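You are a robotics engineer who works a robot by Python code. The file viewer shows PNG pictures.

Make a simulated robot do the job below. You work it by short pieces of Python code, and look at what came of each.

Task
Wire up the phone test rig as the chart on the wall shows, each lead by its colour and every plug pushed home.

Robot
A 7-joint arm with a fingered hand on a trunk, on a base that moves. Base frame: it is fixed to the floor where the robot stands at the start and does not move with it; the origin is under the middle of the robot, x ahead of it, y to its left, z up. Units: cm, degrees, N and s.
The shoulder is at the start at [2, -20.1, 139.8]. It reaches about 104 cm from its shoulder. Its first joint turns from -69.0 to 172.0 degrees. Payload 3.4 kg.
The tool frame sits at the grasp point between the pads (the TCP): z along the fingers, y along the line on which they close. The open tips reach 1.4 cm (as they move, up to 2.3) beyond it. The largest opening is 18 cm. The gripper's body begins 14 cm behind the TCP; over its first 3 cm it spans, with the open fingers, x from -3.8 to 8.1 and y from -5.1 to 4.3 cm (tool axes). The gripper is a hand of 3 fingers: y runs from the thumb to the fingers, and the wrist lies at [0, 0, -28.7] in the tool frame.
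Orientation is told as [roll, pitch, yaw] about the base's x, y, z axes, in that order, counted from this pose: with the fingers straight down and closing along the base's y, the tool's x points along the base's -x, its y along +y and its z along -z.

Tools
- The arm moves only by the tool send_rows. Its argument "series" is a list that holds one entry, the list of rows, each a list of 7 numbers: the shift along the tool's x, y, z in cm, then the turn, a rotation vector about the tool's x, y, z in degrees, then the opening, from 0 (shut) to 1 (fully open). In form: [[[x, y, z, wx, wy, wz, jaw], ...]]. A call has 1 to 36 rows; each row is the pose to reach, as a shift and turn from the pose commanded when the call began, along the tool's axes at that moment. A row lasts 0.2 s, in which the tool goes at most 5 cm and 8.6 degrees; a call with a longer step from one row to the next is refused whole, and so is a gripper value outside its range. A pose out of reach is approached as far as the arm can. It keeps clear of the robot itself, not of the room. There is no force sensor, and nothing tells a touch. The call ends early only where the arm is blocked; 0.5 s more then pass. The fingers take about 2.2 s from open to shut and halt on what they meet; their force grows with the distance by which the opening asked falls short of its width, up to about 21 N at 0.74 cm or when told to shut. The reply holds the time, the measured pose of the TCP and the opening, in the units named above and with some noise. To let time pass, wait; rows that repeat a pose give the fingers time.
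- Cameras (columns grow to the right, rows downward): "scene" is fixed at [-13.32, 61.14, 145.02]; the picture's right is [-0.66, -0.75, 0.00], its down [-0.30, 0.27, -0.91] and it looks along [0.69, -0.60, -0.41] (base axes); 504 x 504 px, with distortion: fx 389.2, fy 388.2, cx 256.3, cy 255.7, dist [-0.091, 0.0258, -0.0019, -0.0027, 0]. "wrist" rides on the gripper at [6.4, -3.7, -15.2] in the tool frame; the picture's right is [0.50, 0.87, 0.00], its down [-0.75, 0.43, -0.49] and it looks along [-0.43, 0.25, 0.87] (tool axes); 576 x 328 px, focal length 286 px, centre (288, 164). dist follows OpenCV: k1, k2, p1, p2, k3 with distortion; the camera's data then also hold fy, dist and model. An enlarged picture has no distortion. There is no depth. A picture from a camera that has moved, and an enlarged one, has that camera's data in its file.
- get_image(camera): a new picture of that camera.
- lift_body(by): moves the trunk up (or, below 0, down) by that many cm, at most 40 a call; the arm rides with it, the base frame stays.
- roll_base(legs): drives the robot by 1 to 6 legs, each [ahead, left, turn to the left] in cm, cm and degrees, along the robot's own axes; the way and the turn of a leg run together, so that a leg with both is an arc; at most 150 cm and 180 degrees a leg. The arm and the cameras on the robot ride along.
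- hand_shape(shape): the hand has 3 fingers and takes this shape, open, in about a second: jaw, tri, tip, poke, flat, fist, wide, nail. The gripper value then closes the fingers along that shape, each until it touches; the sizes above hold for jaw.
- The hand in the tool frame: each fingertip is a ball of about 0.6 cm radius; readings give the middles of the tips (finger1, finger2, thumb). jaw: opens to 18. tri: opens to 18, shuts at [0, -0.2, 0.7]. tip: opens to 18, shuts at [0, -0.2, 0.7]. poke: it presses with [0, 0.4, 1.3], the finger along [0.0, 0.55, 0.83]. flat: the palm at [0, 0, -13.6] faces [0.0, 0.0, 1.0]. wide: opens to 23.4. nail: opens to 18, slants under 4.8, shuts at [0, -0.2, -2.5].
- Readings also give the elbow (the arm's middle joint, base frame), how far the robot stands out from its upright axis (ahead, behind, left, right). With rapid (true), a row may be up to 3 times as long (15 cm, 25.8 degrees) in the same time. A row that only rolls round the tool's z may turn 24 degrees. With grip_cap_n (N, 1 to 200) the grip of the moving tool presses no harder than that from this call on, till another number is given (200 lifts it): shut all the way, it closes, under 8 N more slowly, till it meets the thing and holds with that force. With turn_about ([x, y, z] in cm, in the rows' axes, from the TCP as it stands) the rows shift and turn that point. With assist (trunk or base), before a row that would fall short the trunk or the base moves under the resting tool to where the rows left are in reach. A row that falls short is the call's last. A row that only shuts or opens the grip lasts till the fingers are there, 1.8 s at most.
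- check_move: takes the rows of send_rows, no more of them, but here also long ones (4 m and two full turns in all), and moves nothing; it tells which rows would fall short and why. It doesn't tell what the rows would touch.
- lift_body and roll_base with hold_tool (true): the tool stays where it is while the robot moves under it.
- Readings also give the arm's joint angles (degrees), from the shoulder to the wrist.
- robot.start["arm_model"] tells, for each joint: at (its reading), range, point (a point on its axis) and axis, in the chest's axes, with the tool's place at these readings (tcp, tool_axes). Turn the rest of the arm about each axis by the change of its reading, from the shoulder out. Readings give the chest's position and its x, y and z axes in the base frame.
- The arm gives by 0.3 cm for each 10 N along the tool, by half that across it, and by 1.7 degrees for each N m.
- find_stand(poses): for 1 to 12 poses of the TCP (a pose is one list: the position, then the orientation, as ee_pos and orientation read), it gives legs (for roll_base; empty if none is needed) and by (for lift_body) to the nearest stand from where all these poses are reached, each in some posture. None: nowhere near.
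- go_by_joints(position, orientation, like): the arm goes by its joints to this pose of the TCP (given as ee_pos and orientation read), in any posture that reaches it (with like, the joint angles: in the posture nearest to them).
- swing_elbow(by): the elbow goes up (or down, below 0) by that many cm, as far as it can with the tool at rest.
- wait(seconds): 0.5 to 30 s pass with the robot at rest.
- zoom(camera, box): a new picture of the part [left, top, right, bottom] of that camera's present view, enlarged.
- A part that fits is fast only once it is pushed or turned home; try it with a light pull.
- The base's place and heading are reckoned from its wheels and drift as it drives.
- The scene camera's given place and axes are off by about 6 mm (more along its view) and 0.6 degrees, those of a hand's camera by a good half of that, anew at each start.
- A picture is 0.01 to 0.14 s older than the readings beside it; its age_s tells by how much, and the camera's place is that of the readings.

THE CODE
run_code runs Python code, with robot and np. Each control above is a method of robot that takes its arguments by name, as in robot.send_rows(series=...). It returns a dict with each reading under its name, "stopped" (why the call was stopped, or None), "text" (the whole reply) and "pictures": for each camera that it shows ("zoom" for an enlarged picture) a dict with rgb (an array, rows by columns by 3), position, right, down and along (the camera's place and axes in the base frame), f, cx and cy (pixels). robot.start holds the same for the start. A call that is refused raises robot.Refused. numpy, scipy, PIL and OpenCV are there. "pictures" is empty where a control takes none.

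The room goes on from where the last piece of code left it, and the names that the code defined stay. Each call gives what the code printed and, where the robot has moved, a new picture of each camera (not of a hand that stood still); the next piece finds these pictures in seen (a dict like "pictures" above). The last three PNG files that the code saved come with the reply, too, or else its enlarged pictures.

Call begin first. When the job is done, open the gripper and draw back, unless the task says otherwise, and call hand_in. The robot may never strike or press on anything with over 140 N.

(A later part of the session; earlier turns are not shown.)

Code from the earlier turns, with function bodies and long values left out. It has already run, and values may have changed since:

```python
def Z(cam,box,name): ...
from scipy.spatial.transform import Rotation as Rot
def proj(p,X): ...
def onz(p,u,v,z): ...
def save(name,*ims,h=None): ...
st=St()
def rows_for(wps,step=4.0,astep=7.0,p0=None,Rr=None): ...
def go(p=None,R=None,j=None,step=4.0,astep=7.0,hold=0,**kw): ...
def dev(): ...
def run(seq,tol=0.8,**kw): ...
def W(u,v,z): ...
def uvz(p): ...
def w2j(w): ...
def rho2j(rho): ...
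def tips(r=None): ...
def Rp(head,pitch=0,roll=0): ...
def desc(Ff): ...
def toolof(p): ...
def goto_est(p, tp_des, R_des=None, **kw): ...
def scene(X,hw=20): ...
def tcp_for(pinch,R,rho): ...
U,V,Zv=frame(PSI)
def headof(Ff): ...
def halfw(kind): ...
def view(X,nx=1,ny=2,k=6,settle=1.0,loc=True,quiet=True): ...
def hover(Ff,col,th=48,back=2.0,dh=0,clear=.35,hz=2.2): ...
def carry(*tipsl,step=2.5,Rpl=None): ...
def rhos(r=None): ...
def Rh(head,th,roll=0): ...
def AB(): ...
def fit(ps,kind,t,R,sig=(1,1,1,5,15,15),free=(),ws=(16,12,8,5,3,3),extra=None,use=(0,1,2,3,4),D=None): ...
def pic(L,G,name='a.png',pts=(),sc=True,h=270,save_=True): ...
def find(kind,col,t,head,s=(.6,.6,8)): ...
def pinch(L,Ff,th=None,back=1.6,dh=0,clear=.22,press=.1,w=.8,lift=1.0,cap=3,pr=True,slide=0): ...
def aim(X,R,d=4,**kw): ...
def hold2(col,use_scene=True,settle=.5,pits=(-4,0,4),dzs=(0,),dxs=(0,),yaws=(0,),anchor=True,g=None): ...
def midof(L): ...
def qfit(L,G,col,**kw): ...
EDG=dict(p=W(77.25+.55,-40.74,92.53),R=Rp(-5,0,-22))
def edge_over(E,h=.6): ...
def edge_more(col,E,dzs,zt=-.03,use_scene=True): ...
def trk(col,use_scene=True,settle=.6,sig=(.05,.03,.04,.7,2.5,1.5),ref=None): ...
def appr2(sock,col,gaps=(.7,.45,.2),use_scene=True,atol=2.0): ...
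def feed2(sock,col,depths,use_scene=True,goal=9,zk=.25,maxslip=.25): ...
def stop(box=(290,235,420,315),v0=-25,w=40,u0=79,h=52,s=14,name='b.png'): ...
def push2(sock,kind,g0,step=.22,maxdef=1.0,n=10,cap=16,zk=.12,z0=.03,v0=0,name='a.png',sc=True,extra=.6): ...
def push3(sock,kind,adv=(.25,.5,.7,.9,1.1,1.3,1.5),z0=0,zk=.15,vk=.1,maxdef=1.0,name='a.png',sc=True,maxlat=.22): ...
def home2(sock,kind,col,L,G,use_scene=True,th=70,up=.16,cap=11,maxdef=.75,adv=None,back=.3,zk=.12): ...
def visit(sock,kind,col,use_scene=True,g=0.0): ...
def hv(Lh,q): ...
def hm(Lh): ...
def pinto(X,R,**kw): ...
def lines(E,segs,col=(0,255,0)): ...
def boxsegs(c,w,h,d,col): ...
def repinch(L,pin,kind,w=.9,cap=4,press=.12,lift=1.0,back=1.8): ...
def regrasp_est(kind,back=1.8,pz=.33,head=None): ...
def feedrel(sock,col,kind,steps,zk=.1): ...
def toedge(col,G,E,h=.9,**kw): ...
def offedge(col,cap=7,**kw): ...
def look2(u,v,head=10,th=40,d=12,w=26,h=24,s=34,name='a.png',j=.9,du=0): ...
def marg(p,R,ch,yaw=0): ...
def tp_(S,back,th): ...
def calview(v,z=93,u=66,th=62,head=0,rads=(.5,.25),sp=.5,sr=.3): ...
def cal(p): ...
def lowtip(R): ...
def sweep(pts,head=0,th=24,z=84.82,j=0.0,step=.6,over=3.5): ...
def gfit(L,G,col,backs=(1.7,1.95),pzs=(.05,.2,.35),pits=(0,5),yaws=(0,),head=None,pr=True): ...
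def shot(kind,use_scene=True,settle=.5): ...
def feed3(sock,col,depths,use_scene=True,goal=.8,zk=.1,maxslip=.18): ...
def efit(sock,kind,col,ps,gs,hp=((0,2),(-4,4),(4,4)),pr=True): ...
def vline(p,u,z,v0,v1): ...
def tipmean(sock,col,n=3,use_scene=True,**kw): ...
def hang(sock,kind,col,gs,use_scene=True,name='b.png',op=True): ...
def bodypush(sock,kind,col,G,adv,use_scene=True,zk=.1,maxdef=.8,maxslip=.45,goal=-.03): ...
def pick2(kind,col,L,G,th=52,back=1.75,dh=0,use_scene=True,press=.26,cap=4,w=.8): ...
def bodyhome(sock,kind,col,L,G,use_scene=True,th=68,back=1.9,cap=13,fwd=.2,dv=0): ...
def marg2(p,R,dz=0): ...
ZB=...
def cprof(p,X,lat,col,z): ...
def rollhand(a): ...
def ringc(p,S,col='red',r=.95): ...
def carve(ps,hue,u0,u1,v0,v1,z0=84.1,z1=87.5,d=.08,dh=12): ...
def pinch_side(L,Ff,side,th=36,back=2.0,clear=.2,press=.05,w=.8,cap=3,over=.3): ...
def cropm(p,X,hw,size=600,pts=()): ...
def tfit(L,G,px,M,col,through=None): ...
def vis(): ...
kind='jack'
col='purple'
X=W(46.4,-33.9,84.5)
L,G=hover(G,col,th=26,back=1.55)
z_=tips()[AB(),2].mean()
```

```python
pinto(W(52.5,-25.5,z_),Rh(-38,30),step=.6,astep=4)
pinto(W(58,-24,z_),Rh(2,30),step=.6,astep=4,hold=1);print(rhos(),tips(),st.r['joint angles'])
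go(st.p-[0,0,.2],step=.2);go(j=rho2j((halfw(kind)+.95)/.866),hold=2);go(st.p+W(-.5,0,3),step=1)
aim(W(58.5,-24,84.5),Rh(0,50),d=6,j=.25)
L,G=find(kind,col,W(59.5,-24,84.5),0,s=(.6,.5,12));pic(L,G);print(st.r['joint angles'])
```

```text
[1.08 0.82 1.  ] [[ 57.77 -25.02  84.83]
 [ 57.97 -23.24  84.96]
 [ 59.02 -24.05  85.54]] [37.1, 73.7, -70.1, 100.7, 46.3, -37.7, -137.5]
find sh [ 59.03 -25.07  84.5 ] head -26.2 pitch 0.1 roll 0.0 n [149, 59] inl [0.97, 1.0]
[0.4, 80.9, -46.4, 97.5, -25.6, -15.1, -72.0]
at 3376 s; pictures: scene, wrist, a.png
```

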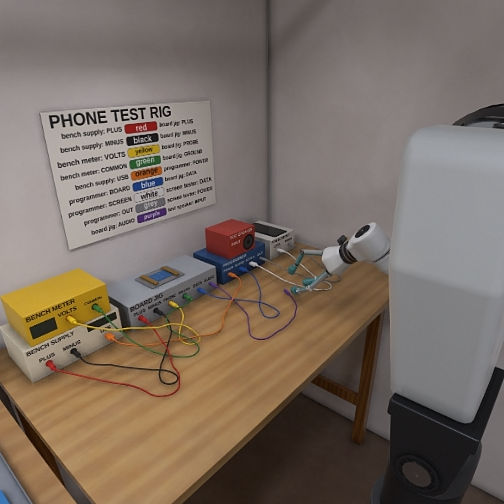

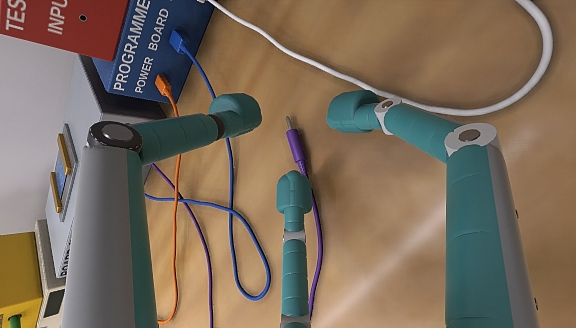

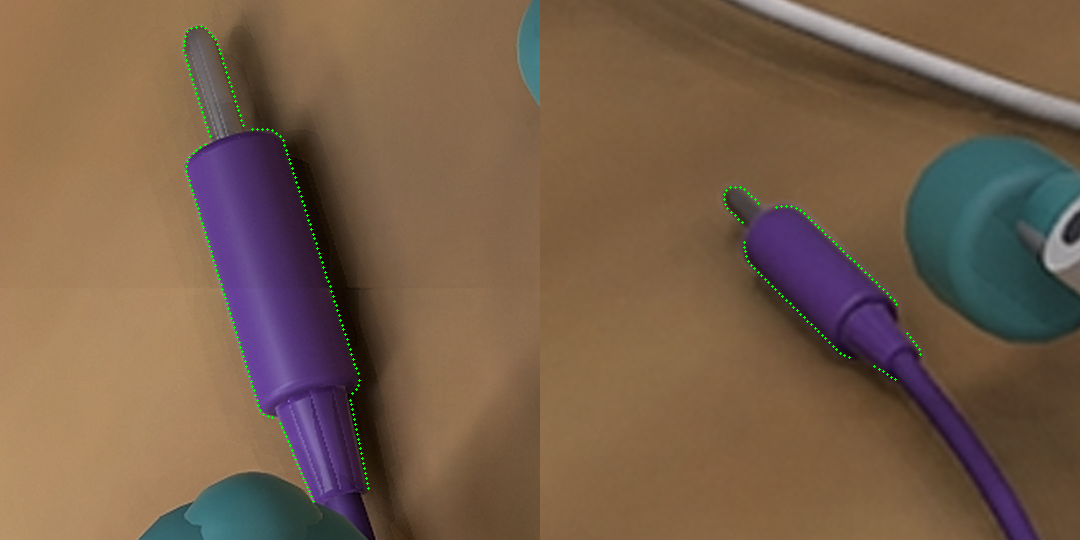

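```python
L,G=hover(G,col,th=52,back=1.7)
print(st.r['joint angles'])
L,G=pick2(kind,col,L,G,th=52,back=1.7,press=.36,cap=2.5,w=.6)
```

```text
hover sh [ 59.02 -25.08  84.52] head -26.3 pitch 0.0 roll 0.0 n [206] inl [0.88] sd [0.02 0.01 0.02 0.01 0.29 0.15]
[12.3, 66.3, -53.7, 104.9, -9.2, -54.4, -80.2]
 shut t 3388.8 z [84.79 84.8  85.72] [1.01 0.99 0.98] 1.27 dev [-0.12 -0.08  0.03]
[84.79 84.8  85.72] [1.01 0.99 0.98]
[100, 97, 95, 89, 89, 76] sh [ 59.   -25.14  85.62] head -29.2 pitch 2.5 roll 0.2 n [96, 7] inl [0.9, 1.0] pin [-1.66 -0.02  0.25] [1.05 1.09 0.98]
at 3395 s; pictures: scene, wrist, a.png
```

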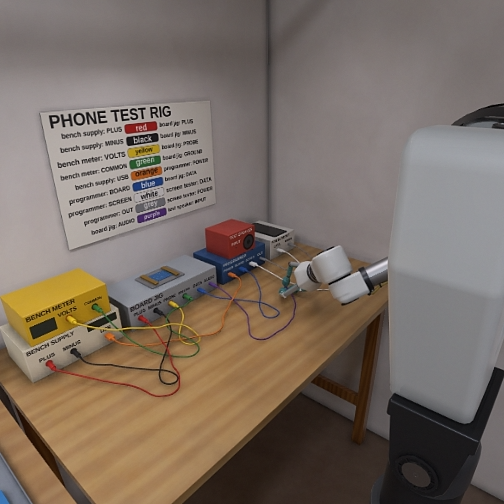

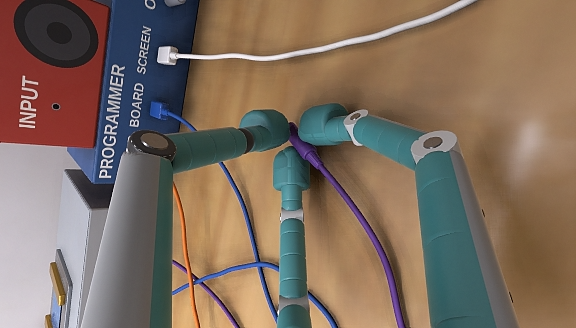

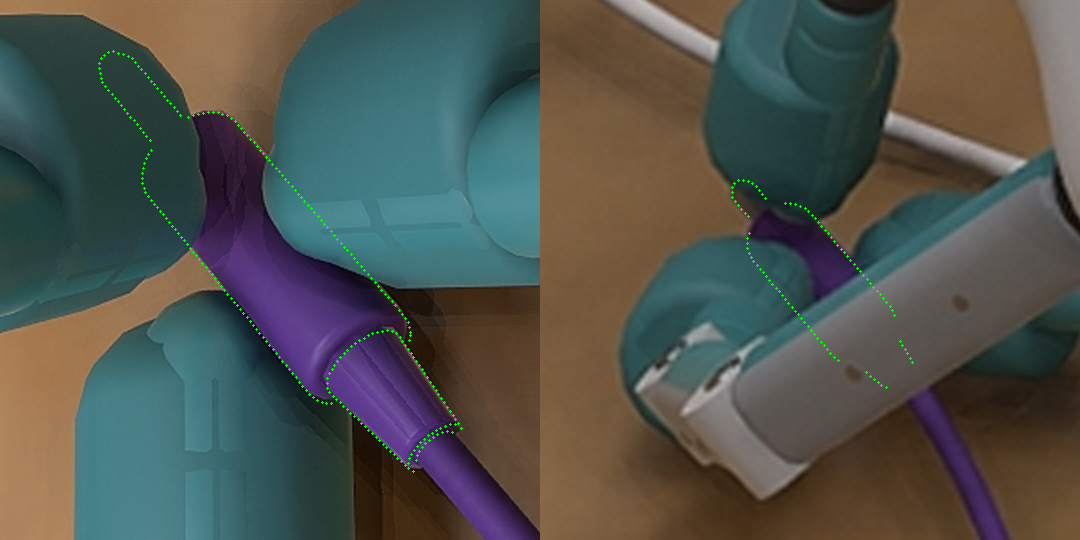

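```python
E=EDG
go(grip_cap_n=2.2,hold=1)
carry(W(63,-27,88.5),step=1,Rpl=Rp(-18));print(rhos())
carry(W(68,-33,92),step=1.2,Rpl=Rp(-8));print(rhos())
carry(edge_over(E,.8)+W(-5,0,1.5),step=1.2,Rpl=E['R']);print(rhos(),st.r['joint angles'])
L,G=hold2(col,pits=(-4,0,4),dzs=(0,.1));pic(L,G)
```

```text
[1.13 1.1  0.98]
[1.13 1.1  0.98]
[0.93 0.93 0.94] [47.8, 65.8, -72.4, 74.0, 24.4, -27.3, -138.8]
pin [-1.6   0.02  0.24]
   sh [ 74.26 -41.17  94.58] head -10.9 pitch -5.8 roll -22.4 n [12, 6] inl [0.83, 0.83] tip [ 75.54 -41.41  94.45] [0.93 0.93 0.94]
at 3407 s; pictures: scene, wrist, a.png
```

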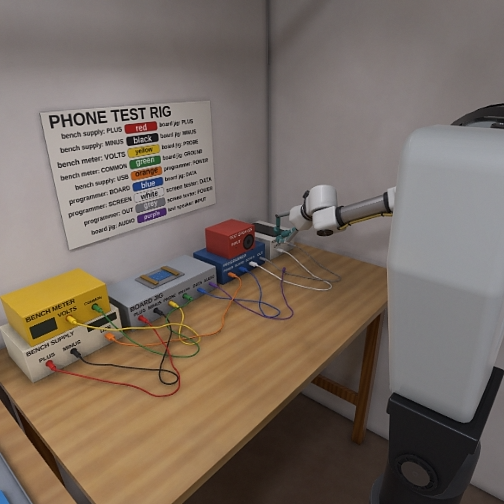

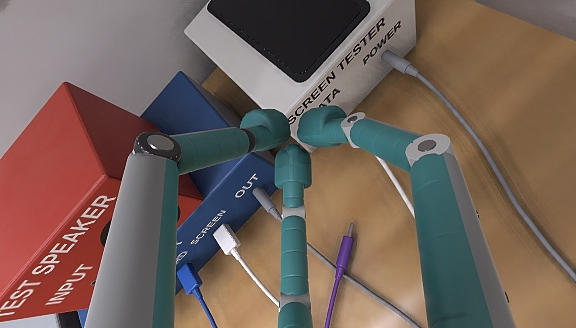

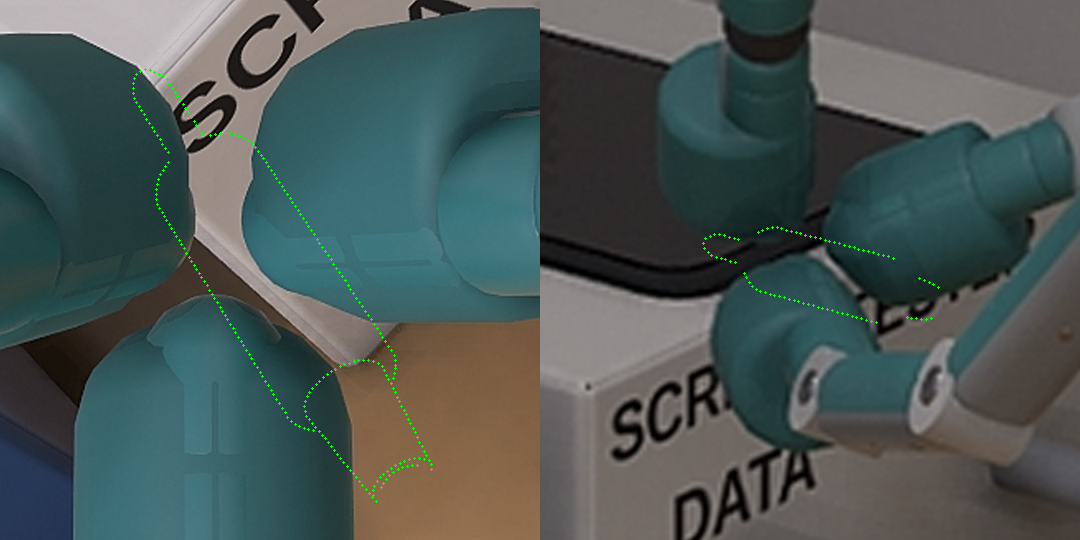

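```python
go(st.p+W(-6,4,2),Rh(-10,45),step=1.5)
q=look2(66,-32,head=-15,th=42,d=10,w=28,h=24,s=34,j=.6)
Z('scene',(255,245,315,305),'b.png');print(st.r['joint angles'])
```

```text
[37.6, 79.6, -70.8, 97.4, 28.1, -31.7, -110.0]
at 3411 s; pictures: scene, wrist, a.png, b.png
```

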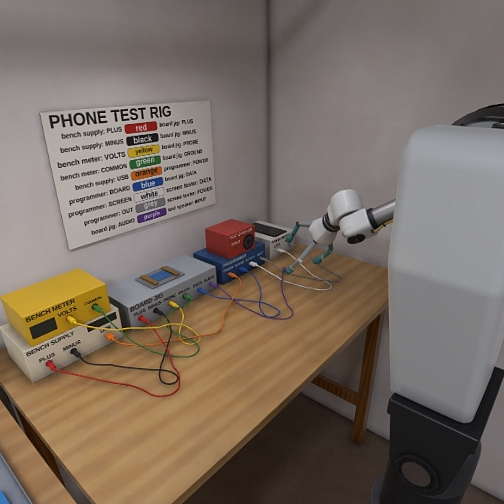

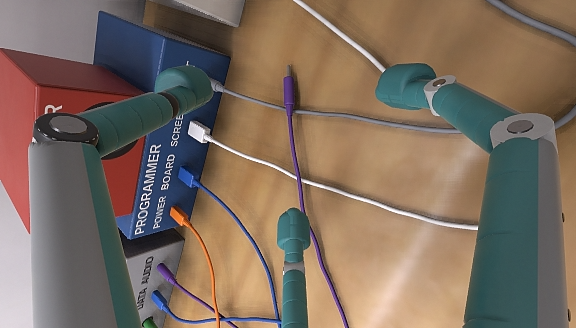

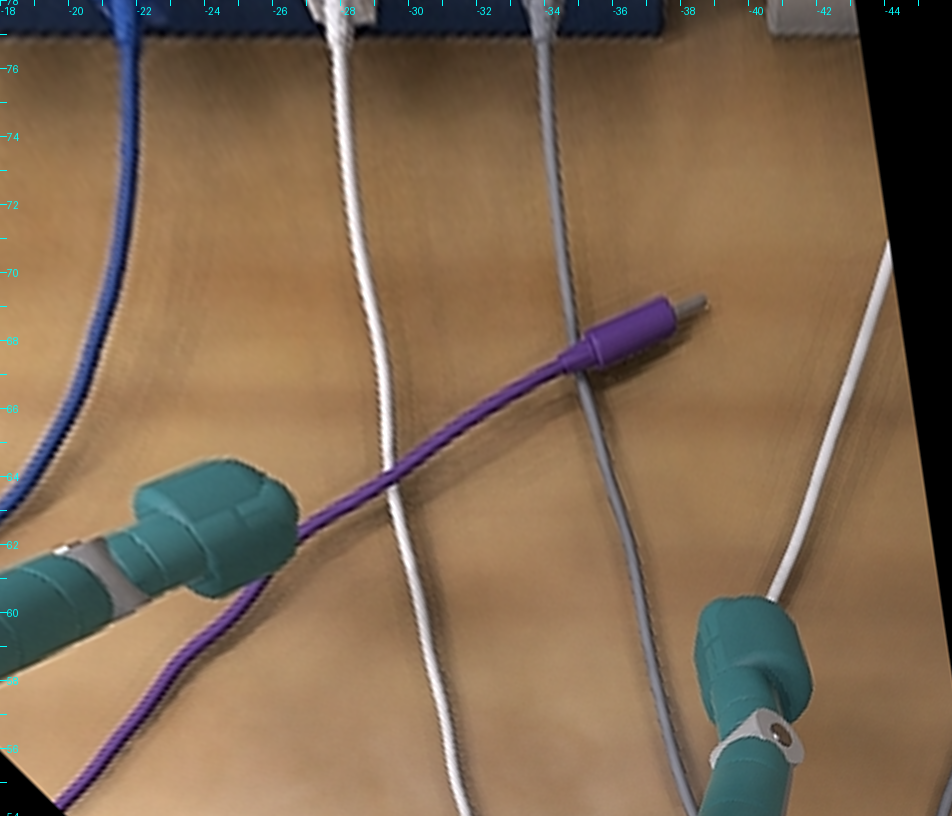

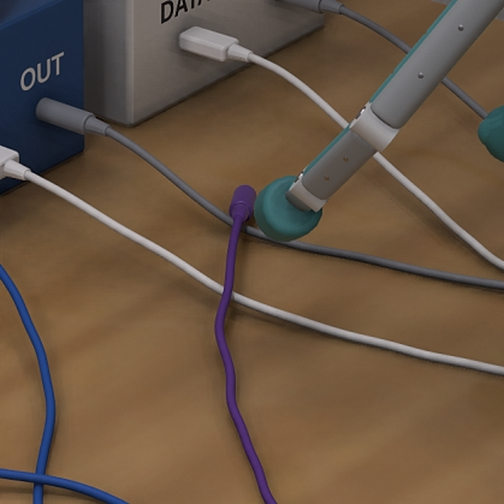

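```python
X=W(68.3,-36.6,85)
La=view(X,1,1,5,settle=.6)
qc=np.array([30,55,-50,90,20,-80,-70.])
for th in (45,52):
    for hd in(-63,-55): print(th,hd,marg2(X,Rh(hd,th)))
aim(X,Rh(-55,45),d=6,j=.25,step=1.5,astep=5);print(st.r['joint angles'])
L=view(X,1,1,5,settle=1.2);Zs=scene(X);Zs['inner']=False;st.col=col
res=[]
for z in (84.6,84.9,85.2):
    for pt in(-4,-12):
        t=onz(La,proj(La,W(68.75,-37.65,84.5)),z);H=fit([La,L,Zs],kind,t,Rp(-63,pt),sig=(1,1,1,.01,20,20));res.append((sum(n*i for n,i in zip(H['n'],H['inl'])),H));print(desc(H))
G=max(res,key=lambda a:a[0])[1];G['ps']=[L,Zs];pic(L,G)
```

```text
45 -63 (51, [48.0, 44.0, -73.0, 60.0, 20.0, -64.0, -78.0], 117)
45 -55 (56, [46.0, 49.0, -74.0, 66.0, 19.0, -59.0, -81.0], 118)
52 -63 (50, [46.0, 43.0, -75.0, 60.0, 12.0, -65.0, -71.0], 116)
52 -55 (56, [44.0, 48.0, -75.0, 65.0, 9.0, -59.0, -73.0], 117)
[41.3, 56.9, -66.1, 83.2, 17.8, -68.6, -81.6]
Traceback (most recent call last):
  File "code371", line 11, in <module>
    t=onz(La,proj(La,W(68.75,-37.65,84.5)),z);H=fit([La,L,Zs],kind,t,Rp(-63,pt),sig=(1,1,1,.01,20,20));res.append((sum(n*i for n,i in zip(H['n'],H['inl'])),H));print(desc(H))
TypeError: onz() missing 1 required positional argument: 'z'
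at 3415 s; pictures: scene, wrist, 5333_zoom.png, 5337_zoom.png, 5338_zoom.png
```

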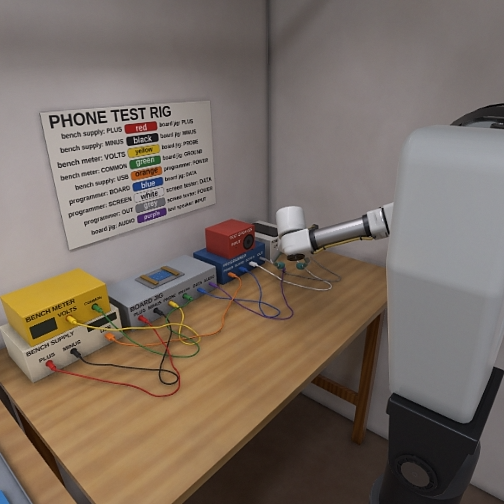

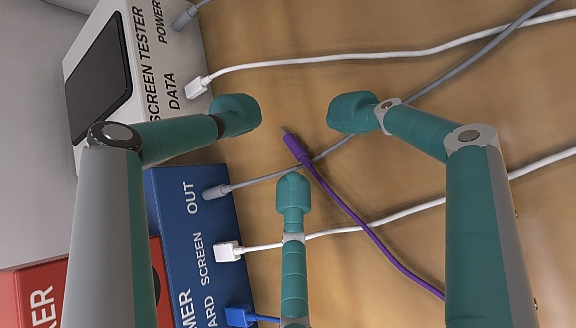

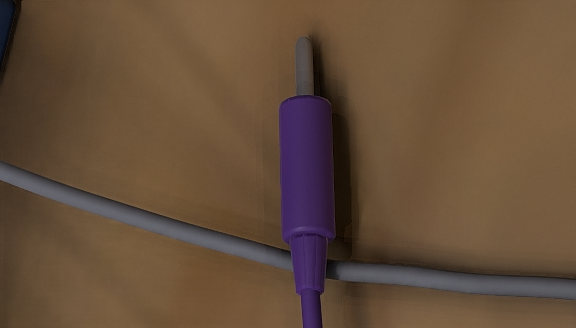

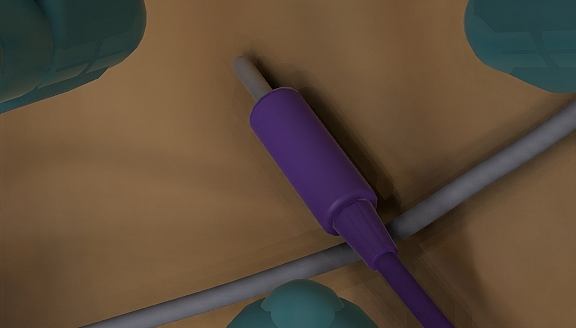

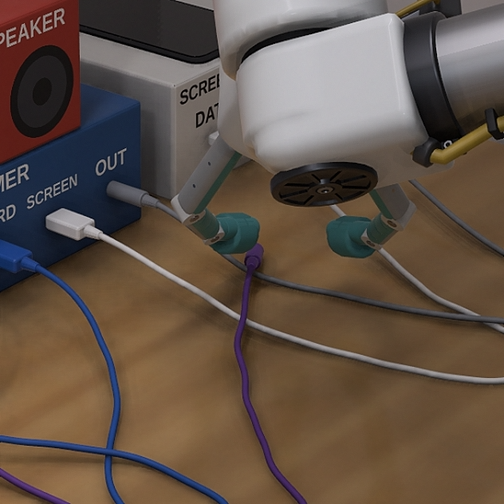

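```python
res=[]
for z in (84.6,84.9,85.2):
    for pt in(-4,-14):
        t=onz(La,*proj(La,W(68.75,-37.65,84.5)),z);H=fit([La,L,Zs],kind,t,Rp(-63,pt),sig=(1,1,1,.01,20,20));res.append((sum(n*i for n,i in zip(H['n'],H['inl'])),H));print(desc(H))
G=max(res,key=lambda a:a[0])[1];G['ps']=[L,Zs];pic(L,G)
print(uvz(G['t']-1.7*G['R'][:,0]),uvz(G['t']+1.31*G['R'][:,0]))
```

```text
sh [ 68.66 -37.67  84.56] head -57.0 pitch -11.0 roll 0.8 n [162, 165, 19] inl [0.88, 0.88, 0.63] sd [0.02 0.02 0.03 0.01 0.4  0.26]
sh [ 68.66 -37.67  84.56] head -57.0 pitch -11.0 roll 1.3 n [162, 164, 19] inl [0.86, 0.88, 0.58] sd [0.02 0.02 0.03 0.01 0.42 0.27]
sh [ 68.66 -37.67  84.56] head -57.0 pitch -11.0 roll 0.8 n [162, 165, 19] inl [0.88, 0.88, 0.63] sd [0.02 0.02 0.03 0.01 0.4  0.26]
sh [ 68.66 -37.67  84.56] head -57.0 pitch -11.0 roll 1.3 n [162, 164, 19] inl [0.86, 0.88, 0.58] sd [0.02 0.02 0.03 0.01 0.42 0.27]
sh [ 68.66 -37.67  84.57] head -57.0 pitch -11.0 roll 0.8 n [162, 165, 19] inl [0.88, 0.87, 0.63] sd [0.02 0.02 0.03 0.01 0.4  0.26]
sh [ 68.66 -37.67  84.57] head -57.0 pitch -11.0 roll 1.3 n [162, 164, 19] inl [0.87, 0.88, 0.58] sd [0.02 0.02 0.03 0.01 0.42 0.27]
[ 67.75 -36.27  84.89] [ 69.36 -38.75  84.31]
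at 3415 s; pictures: a.png
```

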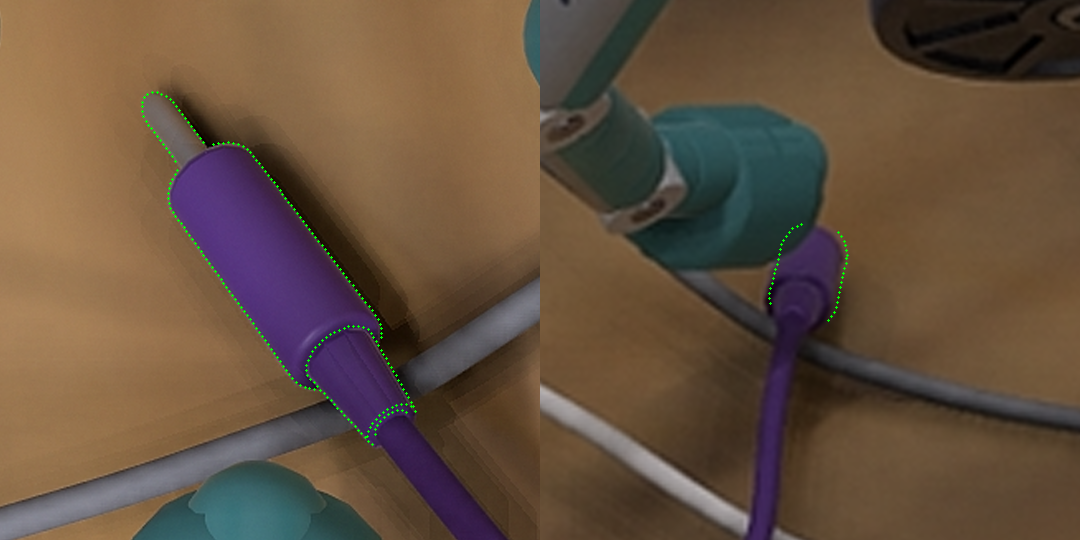

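```python
th=28;back=1.5;R=Rh(headof(G),th);rho=(halfw(kind)+.6+.2)/.866
pin=G['t']-back*G['R'][:,0];pin[2]=ZB
go(tcp_for(pin,R,rho)+[0,0,3],R,j=rho2j(rho),step=1.5)
L=view(pin,1,1,5,settle=1.0)
H=fit([La,L],kind,G['t'],G['R'],sig=(.2,.2,.1,.01,3,3));print(desc(H))
H=fit([L],kind,G['t'],G['R'],sig=(.3,.3,.02,.01,.5,3));print(desc(H))
pin=H['t']-back*H['R'][:,0];pin[2]=ZB
goto_est(L,tcp_for(pin,R,rho)+[0,0,1.2],R,step=1);go(st.p-[0,0,1.0],step=.3,hold=1)
L=view(pin,1,1,4.6,settle=.8);Zs=scene(pin);Zs['inner']=False;print(tips(),dev())
res=[]
for pt in(-11,-7,-3):
    R_=Rp(headof(H),pt);Hh=fit([L,Zs],kind,H['t'],R_,sig=(.3,.3,.03,.01,10,10));print(desc(Hh));res.append((sum(n*i for n,i in zip(Hh['n'],Hh['inl'])),Hh))
G2=max(res,key=lambda a:a[0])[1];G2['ps']=[L,Zs];pic(L,G2)
tp,tR=toolof(L);print([ (G2['R'].T@(tp+tR@np.array(f_)-G2['t'])).round(2) for f_ in st.r['fingertips']])
```

```text
sh [ 68.71 -37.68  84.51] head -57.3 pitch -10.8 roll 0.7 n [161, 163] inl [0.88, 0.75] sd [0.01 0.01 0.02 0.01 0.42 0.23]
sh [ 68.69 -37.68  84.56] head -57.3 pitch -11.1 roll 0.7 n [164] inl [0.72] sd [0.01 0.01 0.02 0.01 0.4  0.21]
[[ 66.96 -37.08  84.98]
 [ 69.07 -35.62  84.99]
 [ 69.07 -38.03  85.99]] (array([-0.05, -0.08, -0.  ]), array([-0.03,  0.03,  0.11]))
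sh [ 68.78 -37.58  84.56] head -55.9 pitch -4.8 roll 0.2 n [130, 23] inl [0.89, 0.96] sd [0.03 0.01 0.03 0.01 4.02 1.55]
sh [ 68.79 -37.59  84.56] head -56.6 pitch -3.1 roll 0.1 n [133, 27] inl [0.89, 0.89] sd [0.02 0.01 0.03 0.01 3.15 1.21]
sh [ 68.79 -37.59  84.56] head -56.8 pitch -2.6 roll 0.0 n [130, 28] inl [0.89, 0.86] sd [0.02 0.01 0.03 0.01 2.77 1.07]
[array([-1.43, -1.45,  0.28]), array([-1.49,  1.11,  0.28]), array([ 0.47, -0.21,  1.4 ])]
at 3421 s; pictures: scene, wrist, a.png
```

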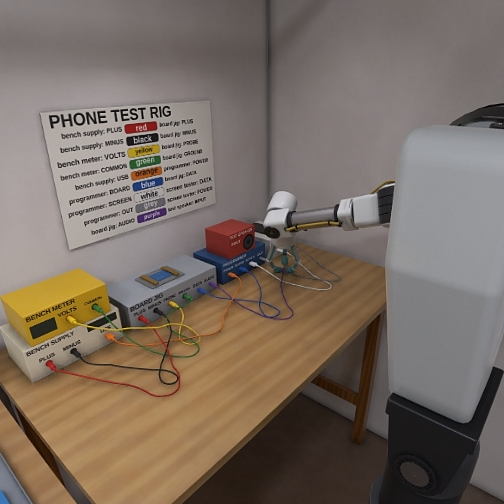

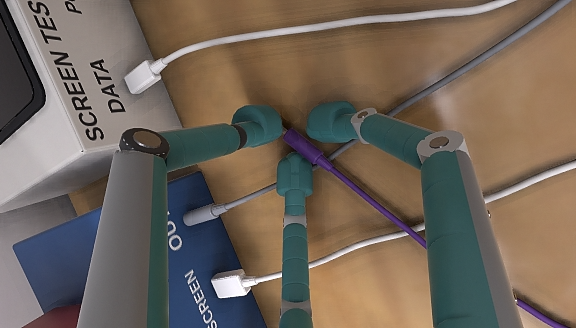

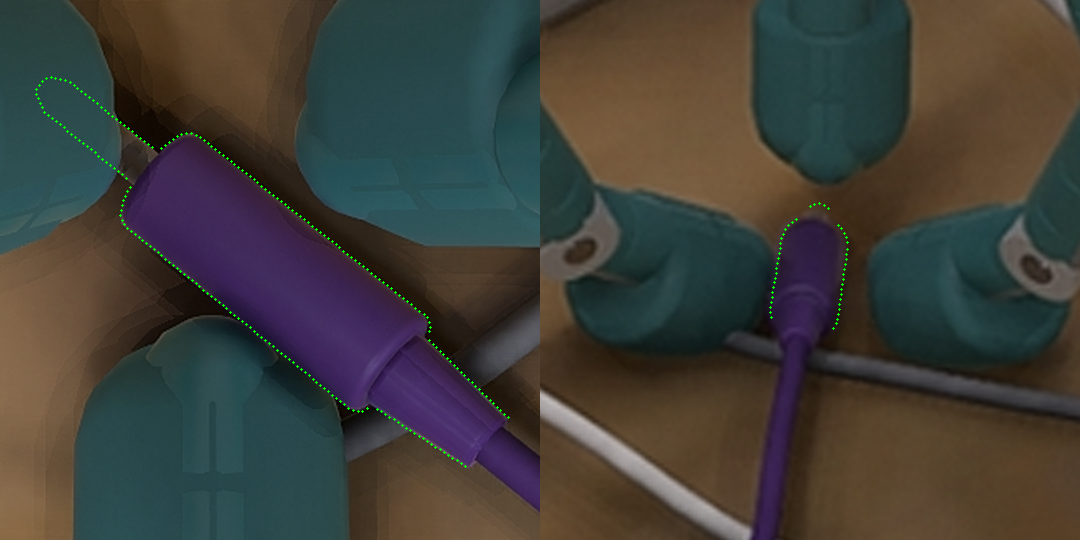

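```python
rc=(halfw(kind)+.6)/.866;rf=rc-.15;w=.7
go(st.p+.15*G2['R'][:,1]*[1,1,0]-[0,0,.2],step=.2,hold=1)
p0=st.p.copy();p1=p0+tcp_for(pin,R,rf)-tcp_for(pin,R,rho)-[0,0,.22]
w0=2*rho-1.2;n=max(1,int((w0-w)/.32));seq=[]
for i in range(1,n+1): seq+=[(p0+(p1-p0)*min(1,i/max(1,n-.9)),st.R,w2j(w0+(w-w0)*i/n))]*2
run(seq+[seq[-1]]*2,grip_cap_n=3);print(tips(),rhos(),dev())
L=view(pin,1,1,4.6,settle=.5);Zs=scene(pin);Zs['inner']=False;Zs['wt']=1.6
G=dict(G2);G['ps']=[L,Zs];G=gfit(L,G,col,backs=(1.45,1.6),pzs=(0,.2),pits=(-4,0),head=-57);pic(L,G)
```

```text
[[ 67.35 -36.73  84.92]
 [ 69.05 -35.86  84.88]
 [ 68.8  -37.33  85.55]] [0.95 1.05 1.05] (array([-0.15, -0.02,  0.11]), array([-0.25, -0.17,  0.21]))
[68, 66, 59, 57, 33, 28] sh [ 68.99 -37.63  84.21] head -55.6 pitch -6.7 roll 0.2 n [69, 2] inl [0.93, 1.0] pin [-1.54 -0.01  0.49] [0.95 1.05 1.05]
at 3425 s; pictures: scene, wrist, a.png
```

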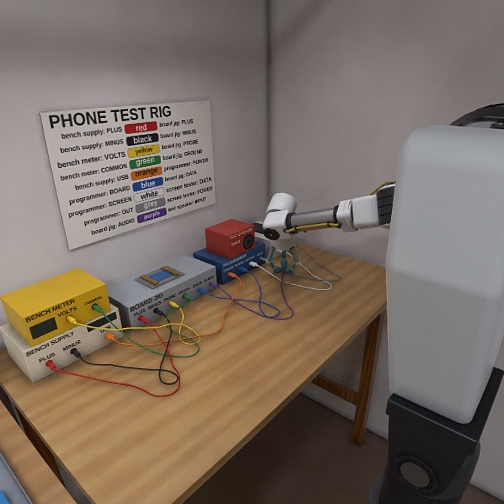

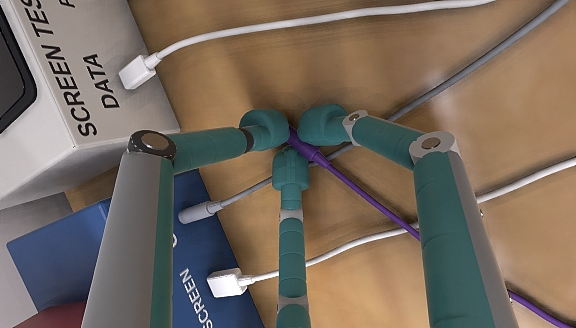

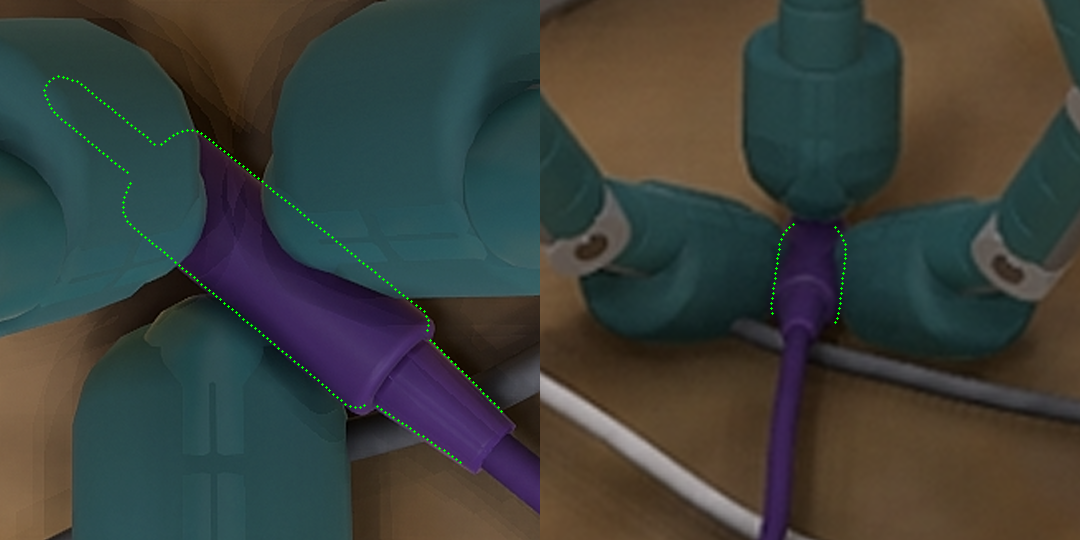

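```python
ax=Rp(-57)[:,0]
go(st.p+[0,0,.25],step=.25);go(st.p+2.1*ax+.5*U,step=.4,hold=1)
go(st.p-[0,0,.15],step=.2);go(j=rho2j((halfw(kind)+.95)/.866),hold=2);go(st.p+[0,0,3],step=.6)
t=W(68.8,-37.6,84.55)+2.1*ax+.5*U
La=view(t-1.5*ax,1,1,5,settle=1.0)
aim(t-1.5*ax,Rh(-25,40),d=6,j=.25,step=1.5,astep=5)
L=view(t-1.5*ax,1,1,5,settle=1.0);Zs=scene(t);Zs['inner']=False;res=[]
for pt in(0,-8):
    for dy in (-5,5):
        H=fit([La,L,Zs],kind,t,Rp(-57+dy,pt),sig=(1,1,.2,.01,20,20),ws=(30,20,14,8,5,3,3));res.append((sum(n*i for n,i in zip(H['n'],H['inl'])),H));print(desc(H))
G=max(res,key=lambda a:a[0])[1];G['ps']=[L,Zs];pic(L,G)
print(uvz(G['t']-1.8*G['R'][:,0]))
```

```text
sh [ 70.29 -38.98  84.46] head -53.6 pitch -4.8 roll 0.4 n [90, 111, 17] inl [0.69, 0.83, 0.94] sd [0.03 0.01 0.03 0.01 1.04 0.5 ]
sh [ 70.09 -38.7   84.49] head -53.0 pitch -6.2 roll -0.1 n [114, 119, 22] inl [0.94, 0.92, 1.0] sd [0.02 0.01 0.02 0.01 0.85 0.38]
sh [ 70.15 -38.78  84.48] head -53.2 pitch -5.7 roll 1.0 n [111, 113, 21] inl [0.88, 0.92, 0.9] sd [0.02 0.01 0.02 0.01 0.87 0.36]
sh [ 70.23 -38.78  84.28] head -47.0 pitch -23.2 roll 1.4 n [90, 74, 13] inl [0.86, 0.57, 0.92] sd [0.02 0.01 0.03 0.01 0.69 0.34]
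[ 69.01 -37.27  84.69]
at 3435 s; pictures: scene, wrist, a.png
```

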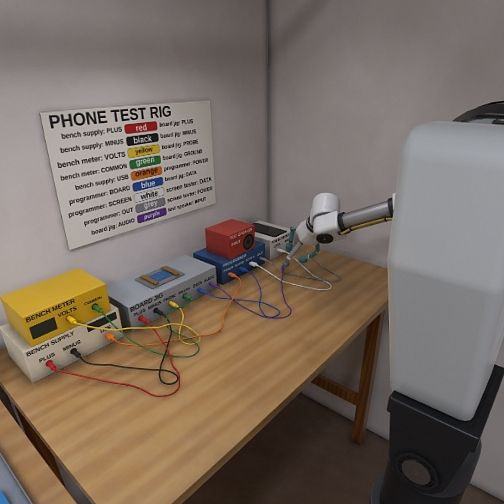

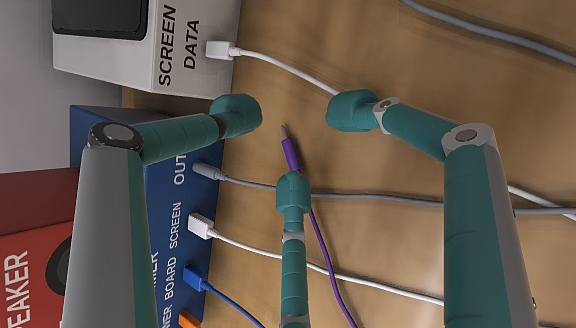

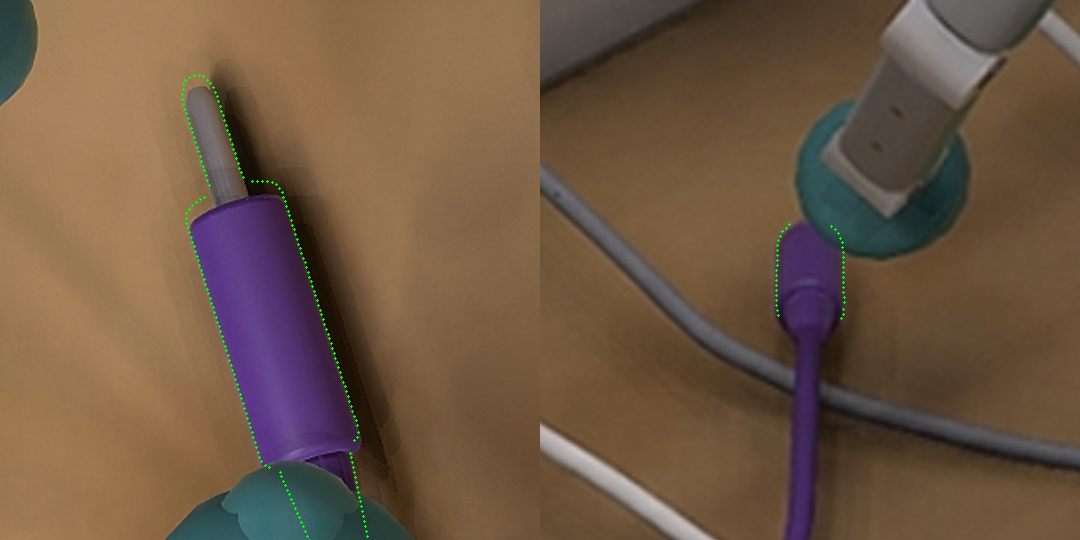

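```python
Gt=G
RA=E['R']@Rp(0).T@Rh(0,46)
go(st.p+[0,0,5],step=1.5);go(j=w2j(1.25),hold=2)
midA=np.array(st.r['fingertips'])[AB()].mean(0);print(midA,uvz(E['R'][:,0]),uvz(E['R'][:,2]))
go(E['p']+W(-4.5,.8,1.5)-RA@midA,RA,step=1.5,astep=6)
go(E['p']+[0,0,1.3]-RA@midA,RA,step=1,hold=1)
L=view(E['p'],1,1,3.5,settle=1.0);tp,tR=toolof(L);offA=tp-st.p;print('off',uvz(offA),Rot.from_matrix(tR@st.R.T).as_rotvec(degrees=True),st.r['joint angles'])
Zs=scene(E['p']);cn=E['p']-.494*E['R'][:,2];pts=[cn+k*U for k in(-.55,1,2.5,4)]
save('a.png',cropm(L,E['p'],150,640,pts)[0],cropm(Zs,E['p'],90,640,pts)[0])
```

```text
[0.03 0.66 0.72] [ 1.   -0.09  0.  ] [0.03 0.37 0.93]
off [-0.13 -0.1  -0.03] [-0.16  0.    0.14] [53.4, 54.6, -72.2, 59.9, 31.6, -30.9, -147.9]
at 3443 s; pictures: scene, wrist, a.png
```

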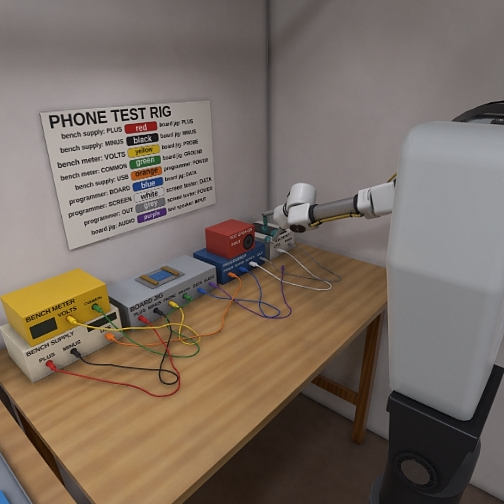

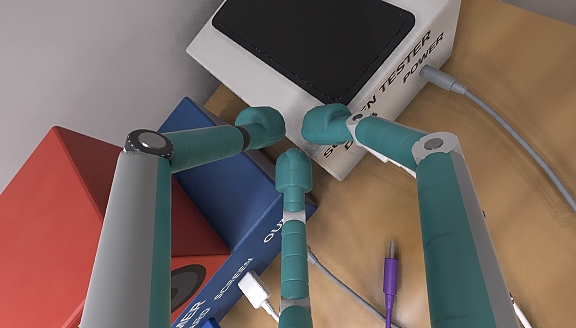

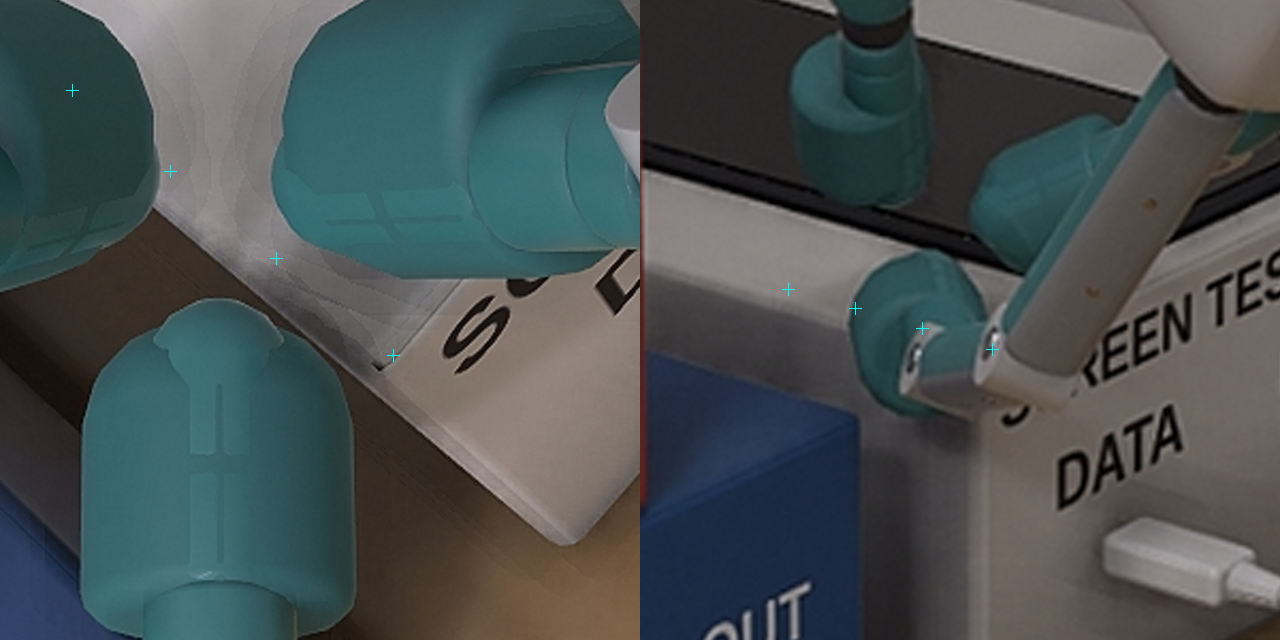

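```python
go(st.p+W(-5,1,.5),step=1.5)
th=30;back=1.75;R=Rh(-53,th);rho=(halfw(kind)+.6+.2)/.866
G=Gt;G['t']=W(70.02,-38.6,84.52);pin=G['t']-back*G['R'][:,0];pin[2]=ZB
go(tcp_for(pin,R,rho)+[0,0,6],R,j=rho2j(rho),step=1.5,astep=6);go(st.p-[0,0,3.2],step=1)
L=view(pin,1,1,5,settle=1.0);Zs=scene(pin);Zs['inner']=False
H=fit([L,Zs],kind,G['t'],G['R'],sig=(.3,.3,.02,.01,3,3));print(desc(H))
pin=H['t']-back*H['R'][:,0];pin[2]=ZB;R=Rh(headof(H),th)
goto_est(L,tcp_for(pin,R,rho)+[0,0,1.2],R,step=1);go(st.p-[0,0,1.15],step=.3,hold=1)
L=view(pin,1,1,4.6,settle=.6);Zs=scene(pin);Zs['inner']=False;print(tips(),dev())
res=[]
for pt in(-7,-2):
    Hh=fit([L,Zs],kind,H['t'],Rp(headof(H),pt),sig=(.3,.3,.02,.01,10,10));print(desc(Hh));res.append((sum(n*i for n,i in zip(Hh['n'],Hh['inl'])),Hh))
G2=max(res,key=lambda a:a[0])[1];G2['ps']=[L,Zs];pic(L,G2)
tp,tR=toolof(L);print([ (G2['R'].T@(tp+tR@np.array(f_)-G2['t'])).round(2) for f_ in st.r['fingertips']],uvz(tp-st.p))
```

```text
sh [ 70.02 -38.61  84.52] head -53.2 pitch -5.8 roll -0.1 n [134, 26] inl [0.93, 1.0] sd [0.01 0.01 0.02 0.01 1.06 0.39]
[[ 68.02 -37.92  84.77]
 [ 70.12 -36.33  84.77]
 [ 70.22 -38.76  85.9 ]] (array([-0.15, -0.11, -0.06]), array([-0.12,  0.33,  0.22]))
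sh [ 69.92 -38.51  84.54] head -52.1 pitch -6.4 roll 0.1 n [166, 20] inl [0.91, 0.8] sd [0.03 0.01 0.02 0.01 1.54 0.62]
sh [ 69.93 -38.52  84.53] head -52.2 pitch -6.2 roll 0.1 n [161, 19] inl [0.9, 0.89] sd [0.02 0.01 0.02 0.01 1.58 0.64]
[array([-1.66, -1.24,  0.07]), array([-1.61,  1.4 ,  0.07]), array([ 0.22, -0.02,  1.42])] [-0.24 -0.15 -0.05]
at 3452 s; pictures: scene, wrist, a.png
```

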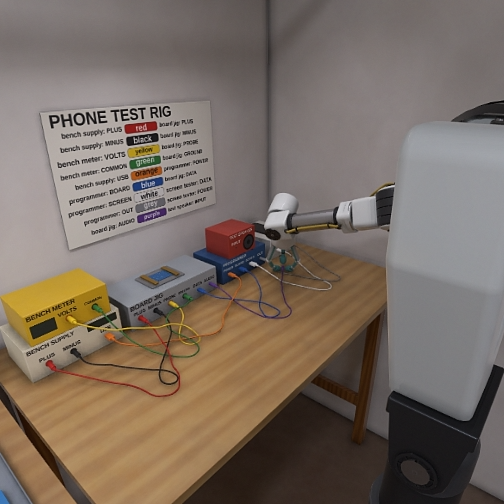

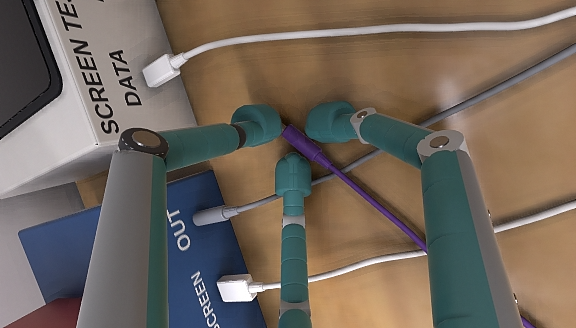

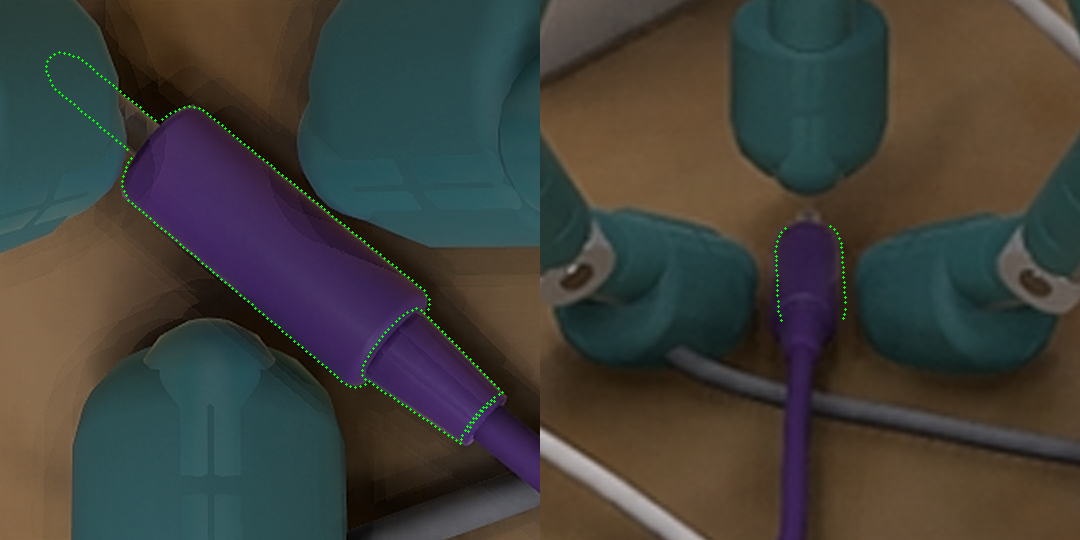

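```python
w=.65
go(st.p-.07*G2['R'][:,1]*[1,1,0]-.12*G2['R'][:,0]*[1,1,0]-[0,0,.06],step=.2,hold=1)
p0=st.p.copy();p1=p0+tcp_for(pin,R,rf)-tcp_for(pin,R,rho)-[0,0,.2]
w0=2*rho-1.2;n=max(1,int((w0-w)/.32));seq=[]
for i in range(1,n+1): seq+=[(p0+(p1-p0)*min(1,i/max(1,n-.9)),st.R,w2j(w0+(w-w0)*i/n))]*2
run(seq+[seq[-1]]*2,grip_cap_n=2.8);print(tips(),rhos(),dev())
L=view(pin,1,1,4.6,settle=.5);Zs=scene(pin);Zs['inner']=False;res=[]
for pt in(-7,-2):
    Hh=fit([L,Zs],kind,G2['t'],Rp(headof(G2),pt),sig=(.3,.3,.02,.01,10,10));print(desc(Hh));res.append((sum(n*i for n,i in zip(Hh['n'],Hh['inl'])),Hh))
G3=max(res,key=lambda a:a[0])[1];G3['ps']=[L,Zs];pic(L,G3)
tp,tR=toolof(L);print([ (G3['R'].T@(tp+tR@np.array(f_)-G3['t'])).round(2) for f_ in st.r['fingertips']],uvz(tp-st.p))
```

```text
[[ 68.3  -37.7   84.88]
 [ 69.84 -36.5   84.8 ]
 [ 69.87 -38.11  85.6 ]] [1.08 1.04 1.09] (array([-0.02,  0.01,  0.09]), array([-0.19,  0.26,  0.12]))
sh [ 69.84 -38.59  84.54] head -51.6 pitch -5.6 roll 0.1 n [63, 2] inl [1.0, 0.0] sd [0.06 0.01 0.02 0.01 6.16 2.41]
sh [ 69.85 -38.61  84.54] head -52.6 pitch -3.1 roll -0.0 n [66, 3] inl [1.0, 0.33] sd [0.05 0.01 0.02 0.01 5.93 2.33]
[array([-1.67, -0.92,  0.21]), array([-1.68,  1.03,  0.13]), array([-0.43,  0.08,  1.  ])] [-0.21 -0.14  0.04]
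at 3455 s; pictures: scene, wrist, a.png
```

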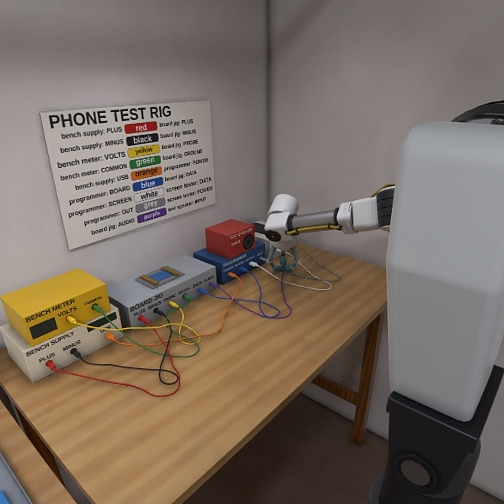

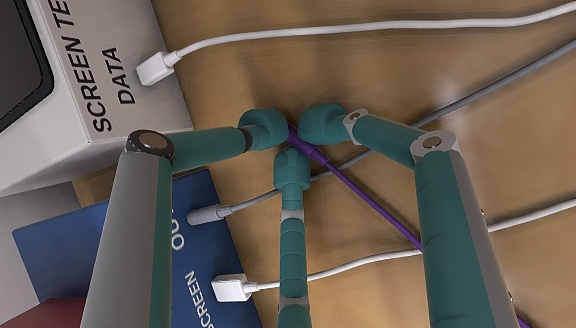

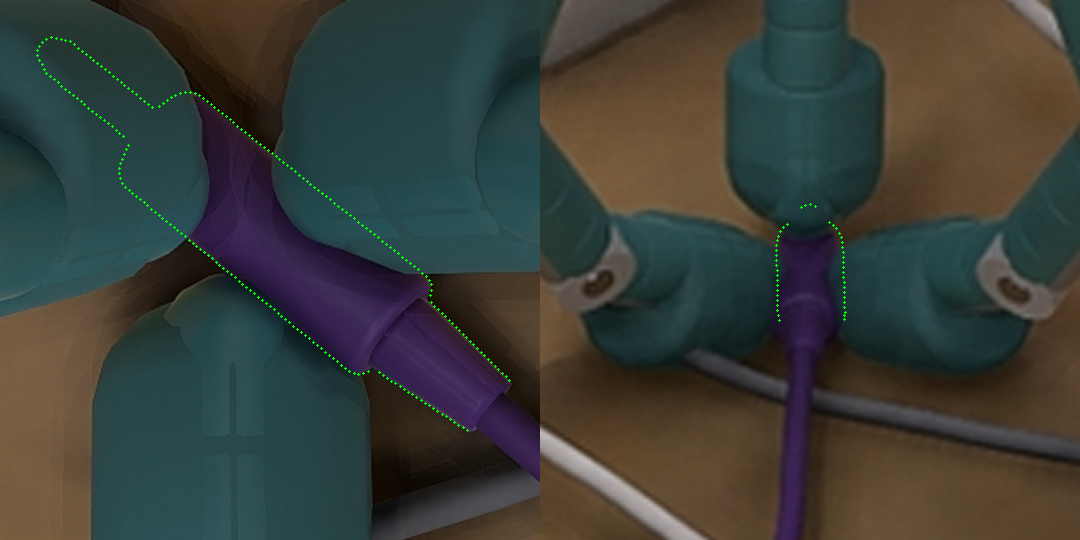

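```python
mid=np.array(st.r['fingertips'])[AB()].mean(0);up=E['R'][:,2]
RA=E['R']@Rp(0).T@Rh(0,43)
Rel=Rot.from_matrix(RA@st.R.T).as_rotvec();Rm=lambda a:Rot.from_rotvec(Rel*a).as_matrix()@st.R
m0=st.p+st.R@mid;mA=E['p']-offA
wps=[(m0+W(0,0,.6),0),(m0+W(.8,-.3,4),.15),(mA+W(-4.2,.9,1.0),.7),(mA+[0,0,.8],1)]
seq=rows_for([(m_-Rm(a)@mid,Rm(a),st.j) for m_,a in wps],1.4,6.5)
seq+=[(mA+[0,0,h]-RA@mid,RA,st.j) for h in (.8,.55,.3,.12,0,0)]
print(len(seq));t0_=st.r['clock'];run(seq,grip_cap_n=2.4);print(st.r['clock']-t0_,rhos(),tips())
Rpl=E['R'];st.g=dict(kind=kind,R=st.R.T@Rpl,t=mid-st.R.T@Rpl@np.array([-1.68,0,.1]))
L,G=hold2(col,pits=(0,4),dzs=(0,-.15,.1));print('off',uvz(G['t']+G['R'][:,0]*G['pin'][0]-E['p']));pic(L,G)
```

```text
19
4.0 [1.19 0.78 0.97] [[ 77.86 -41.62  93.04]
 [ 78.07 -39.84  92.42]
 [ 78.9  -40.23  93.41]]
pin [-1.07 -0.01 -0.26]
   sh [ 79.01 -40.88  92.53] head -5.1 pitch -22.6 roll -22.1 n [53, 5] inl [0.87, 0.8] tip [ 80.22 -40.98  92.03] [1.19 0.78 0.97]
off [ 0.22 -0.05  0.41]
at 3460 s; pictures: scene, wrist, a.png
```

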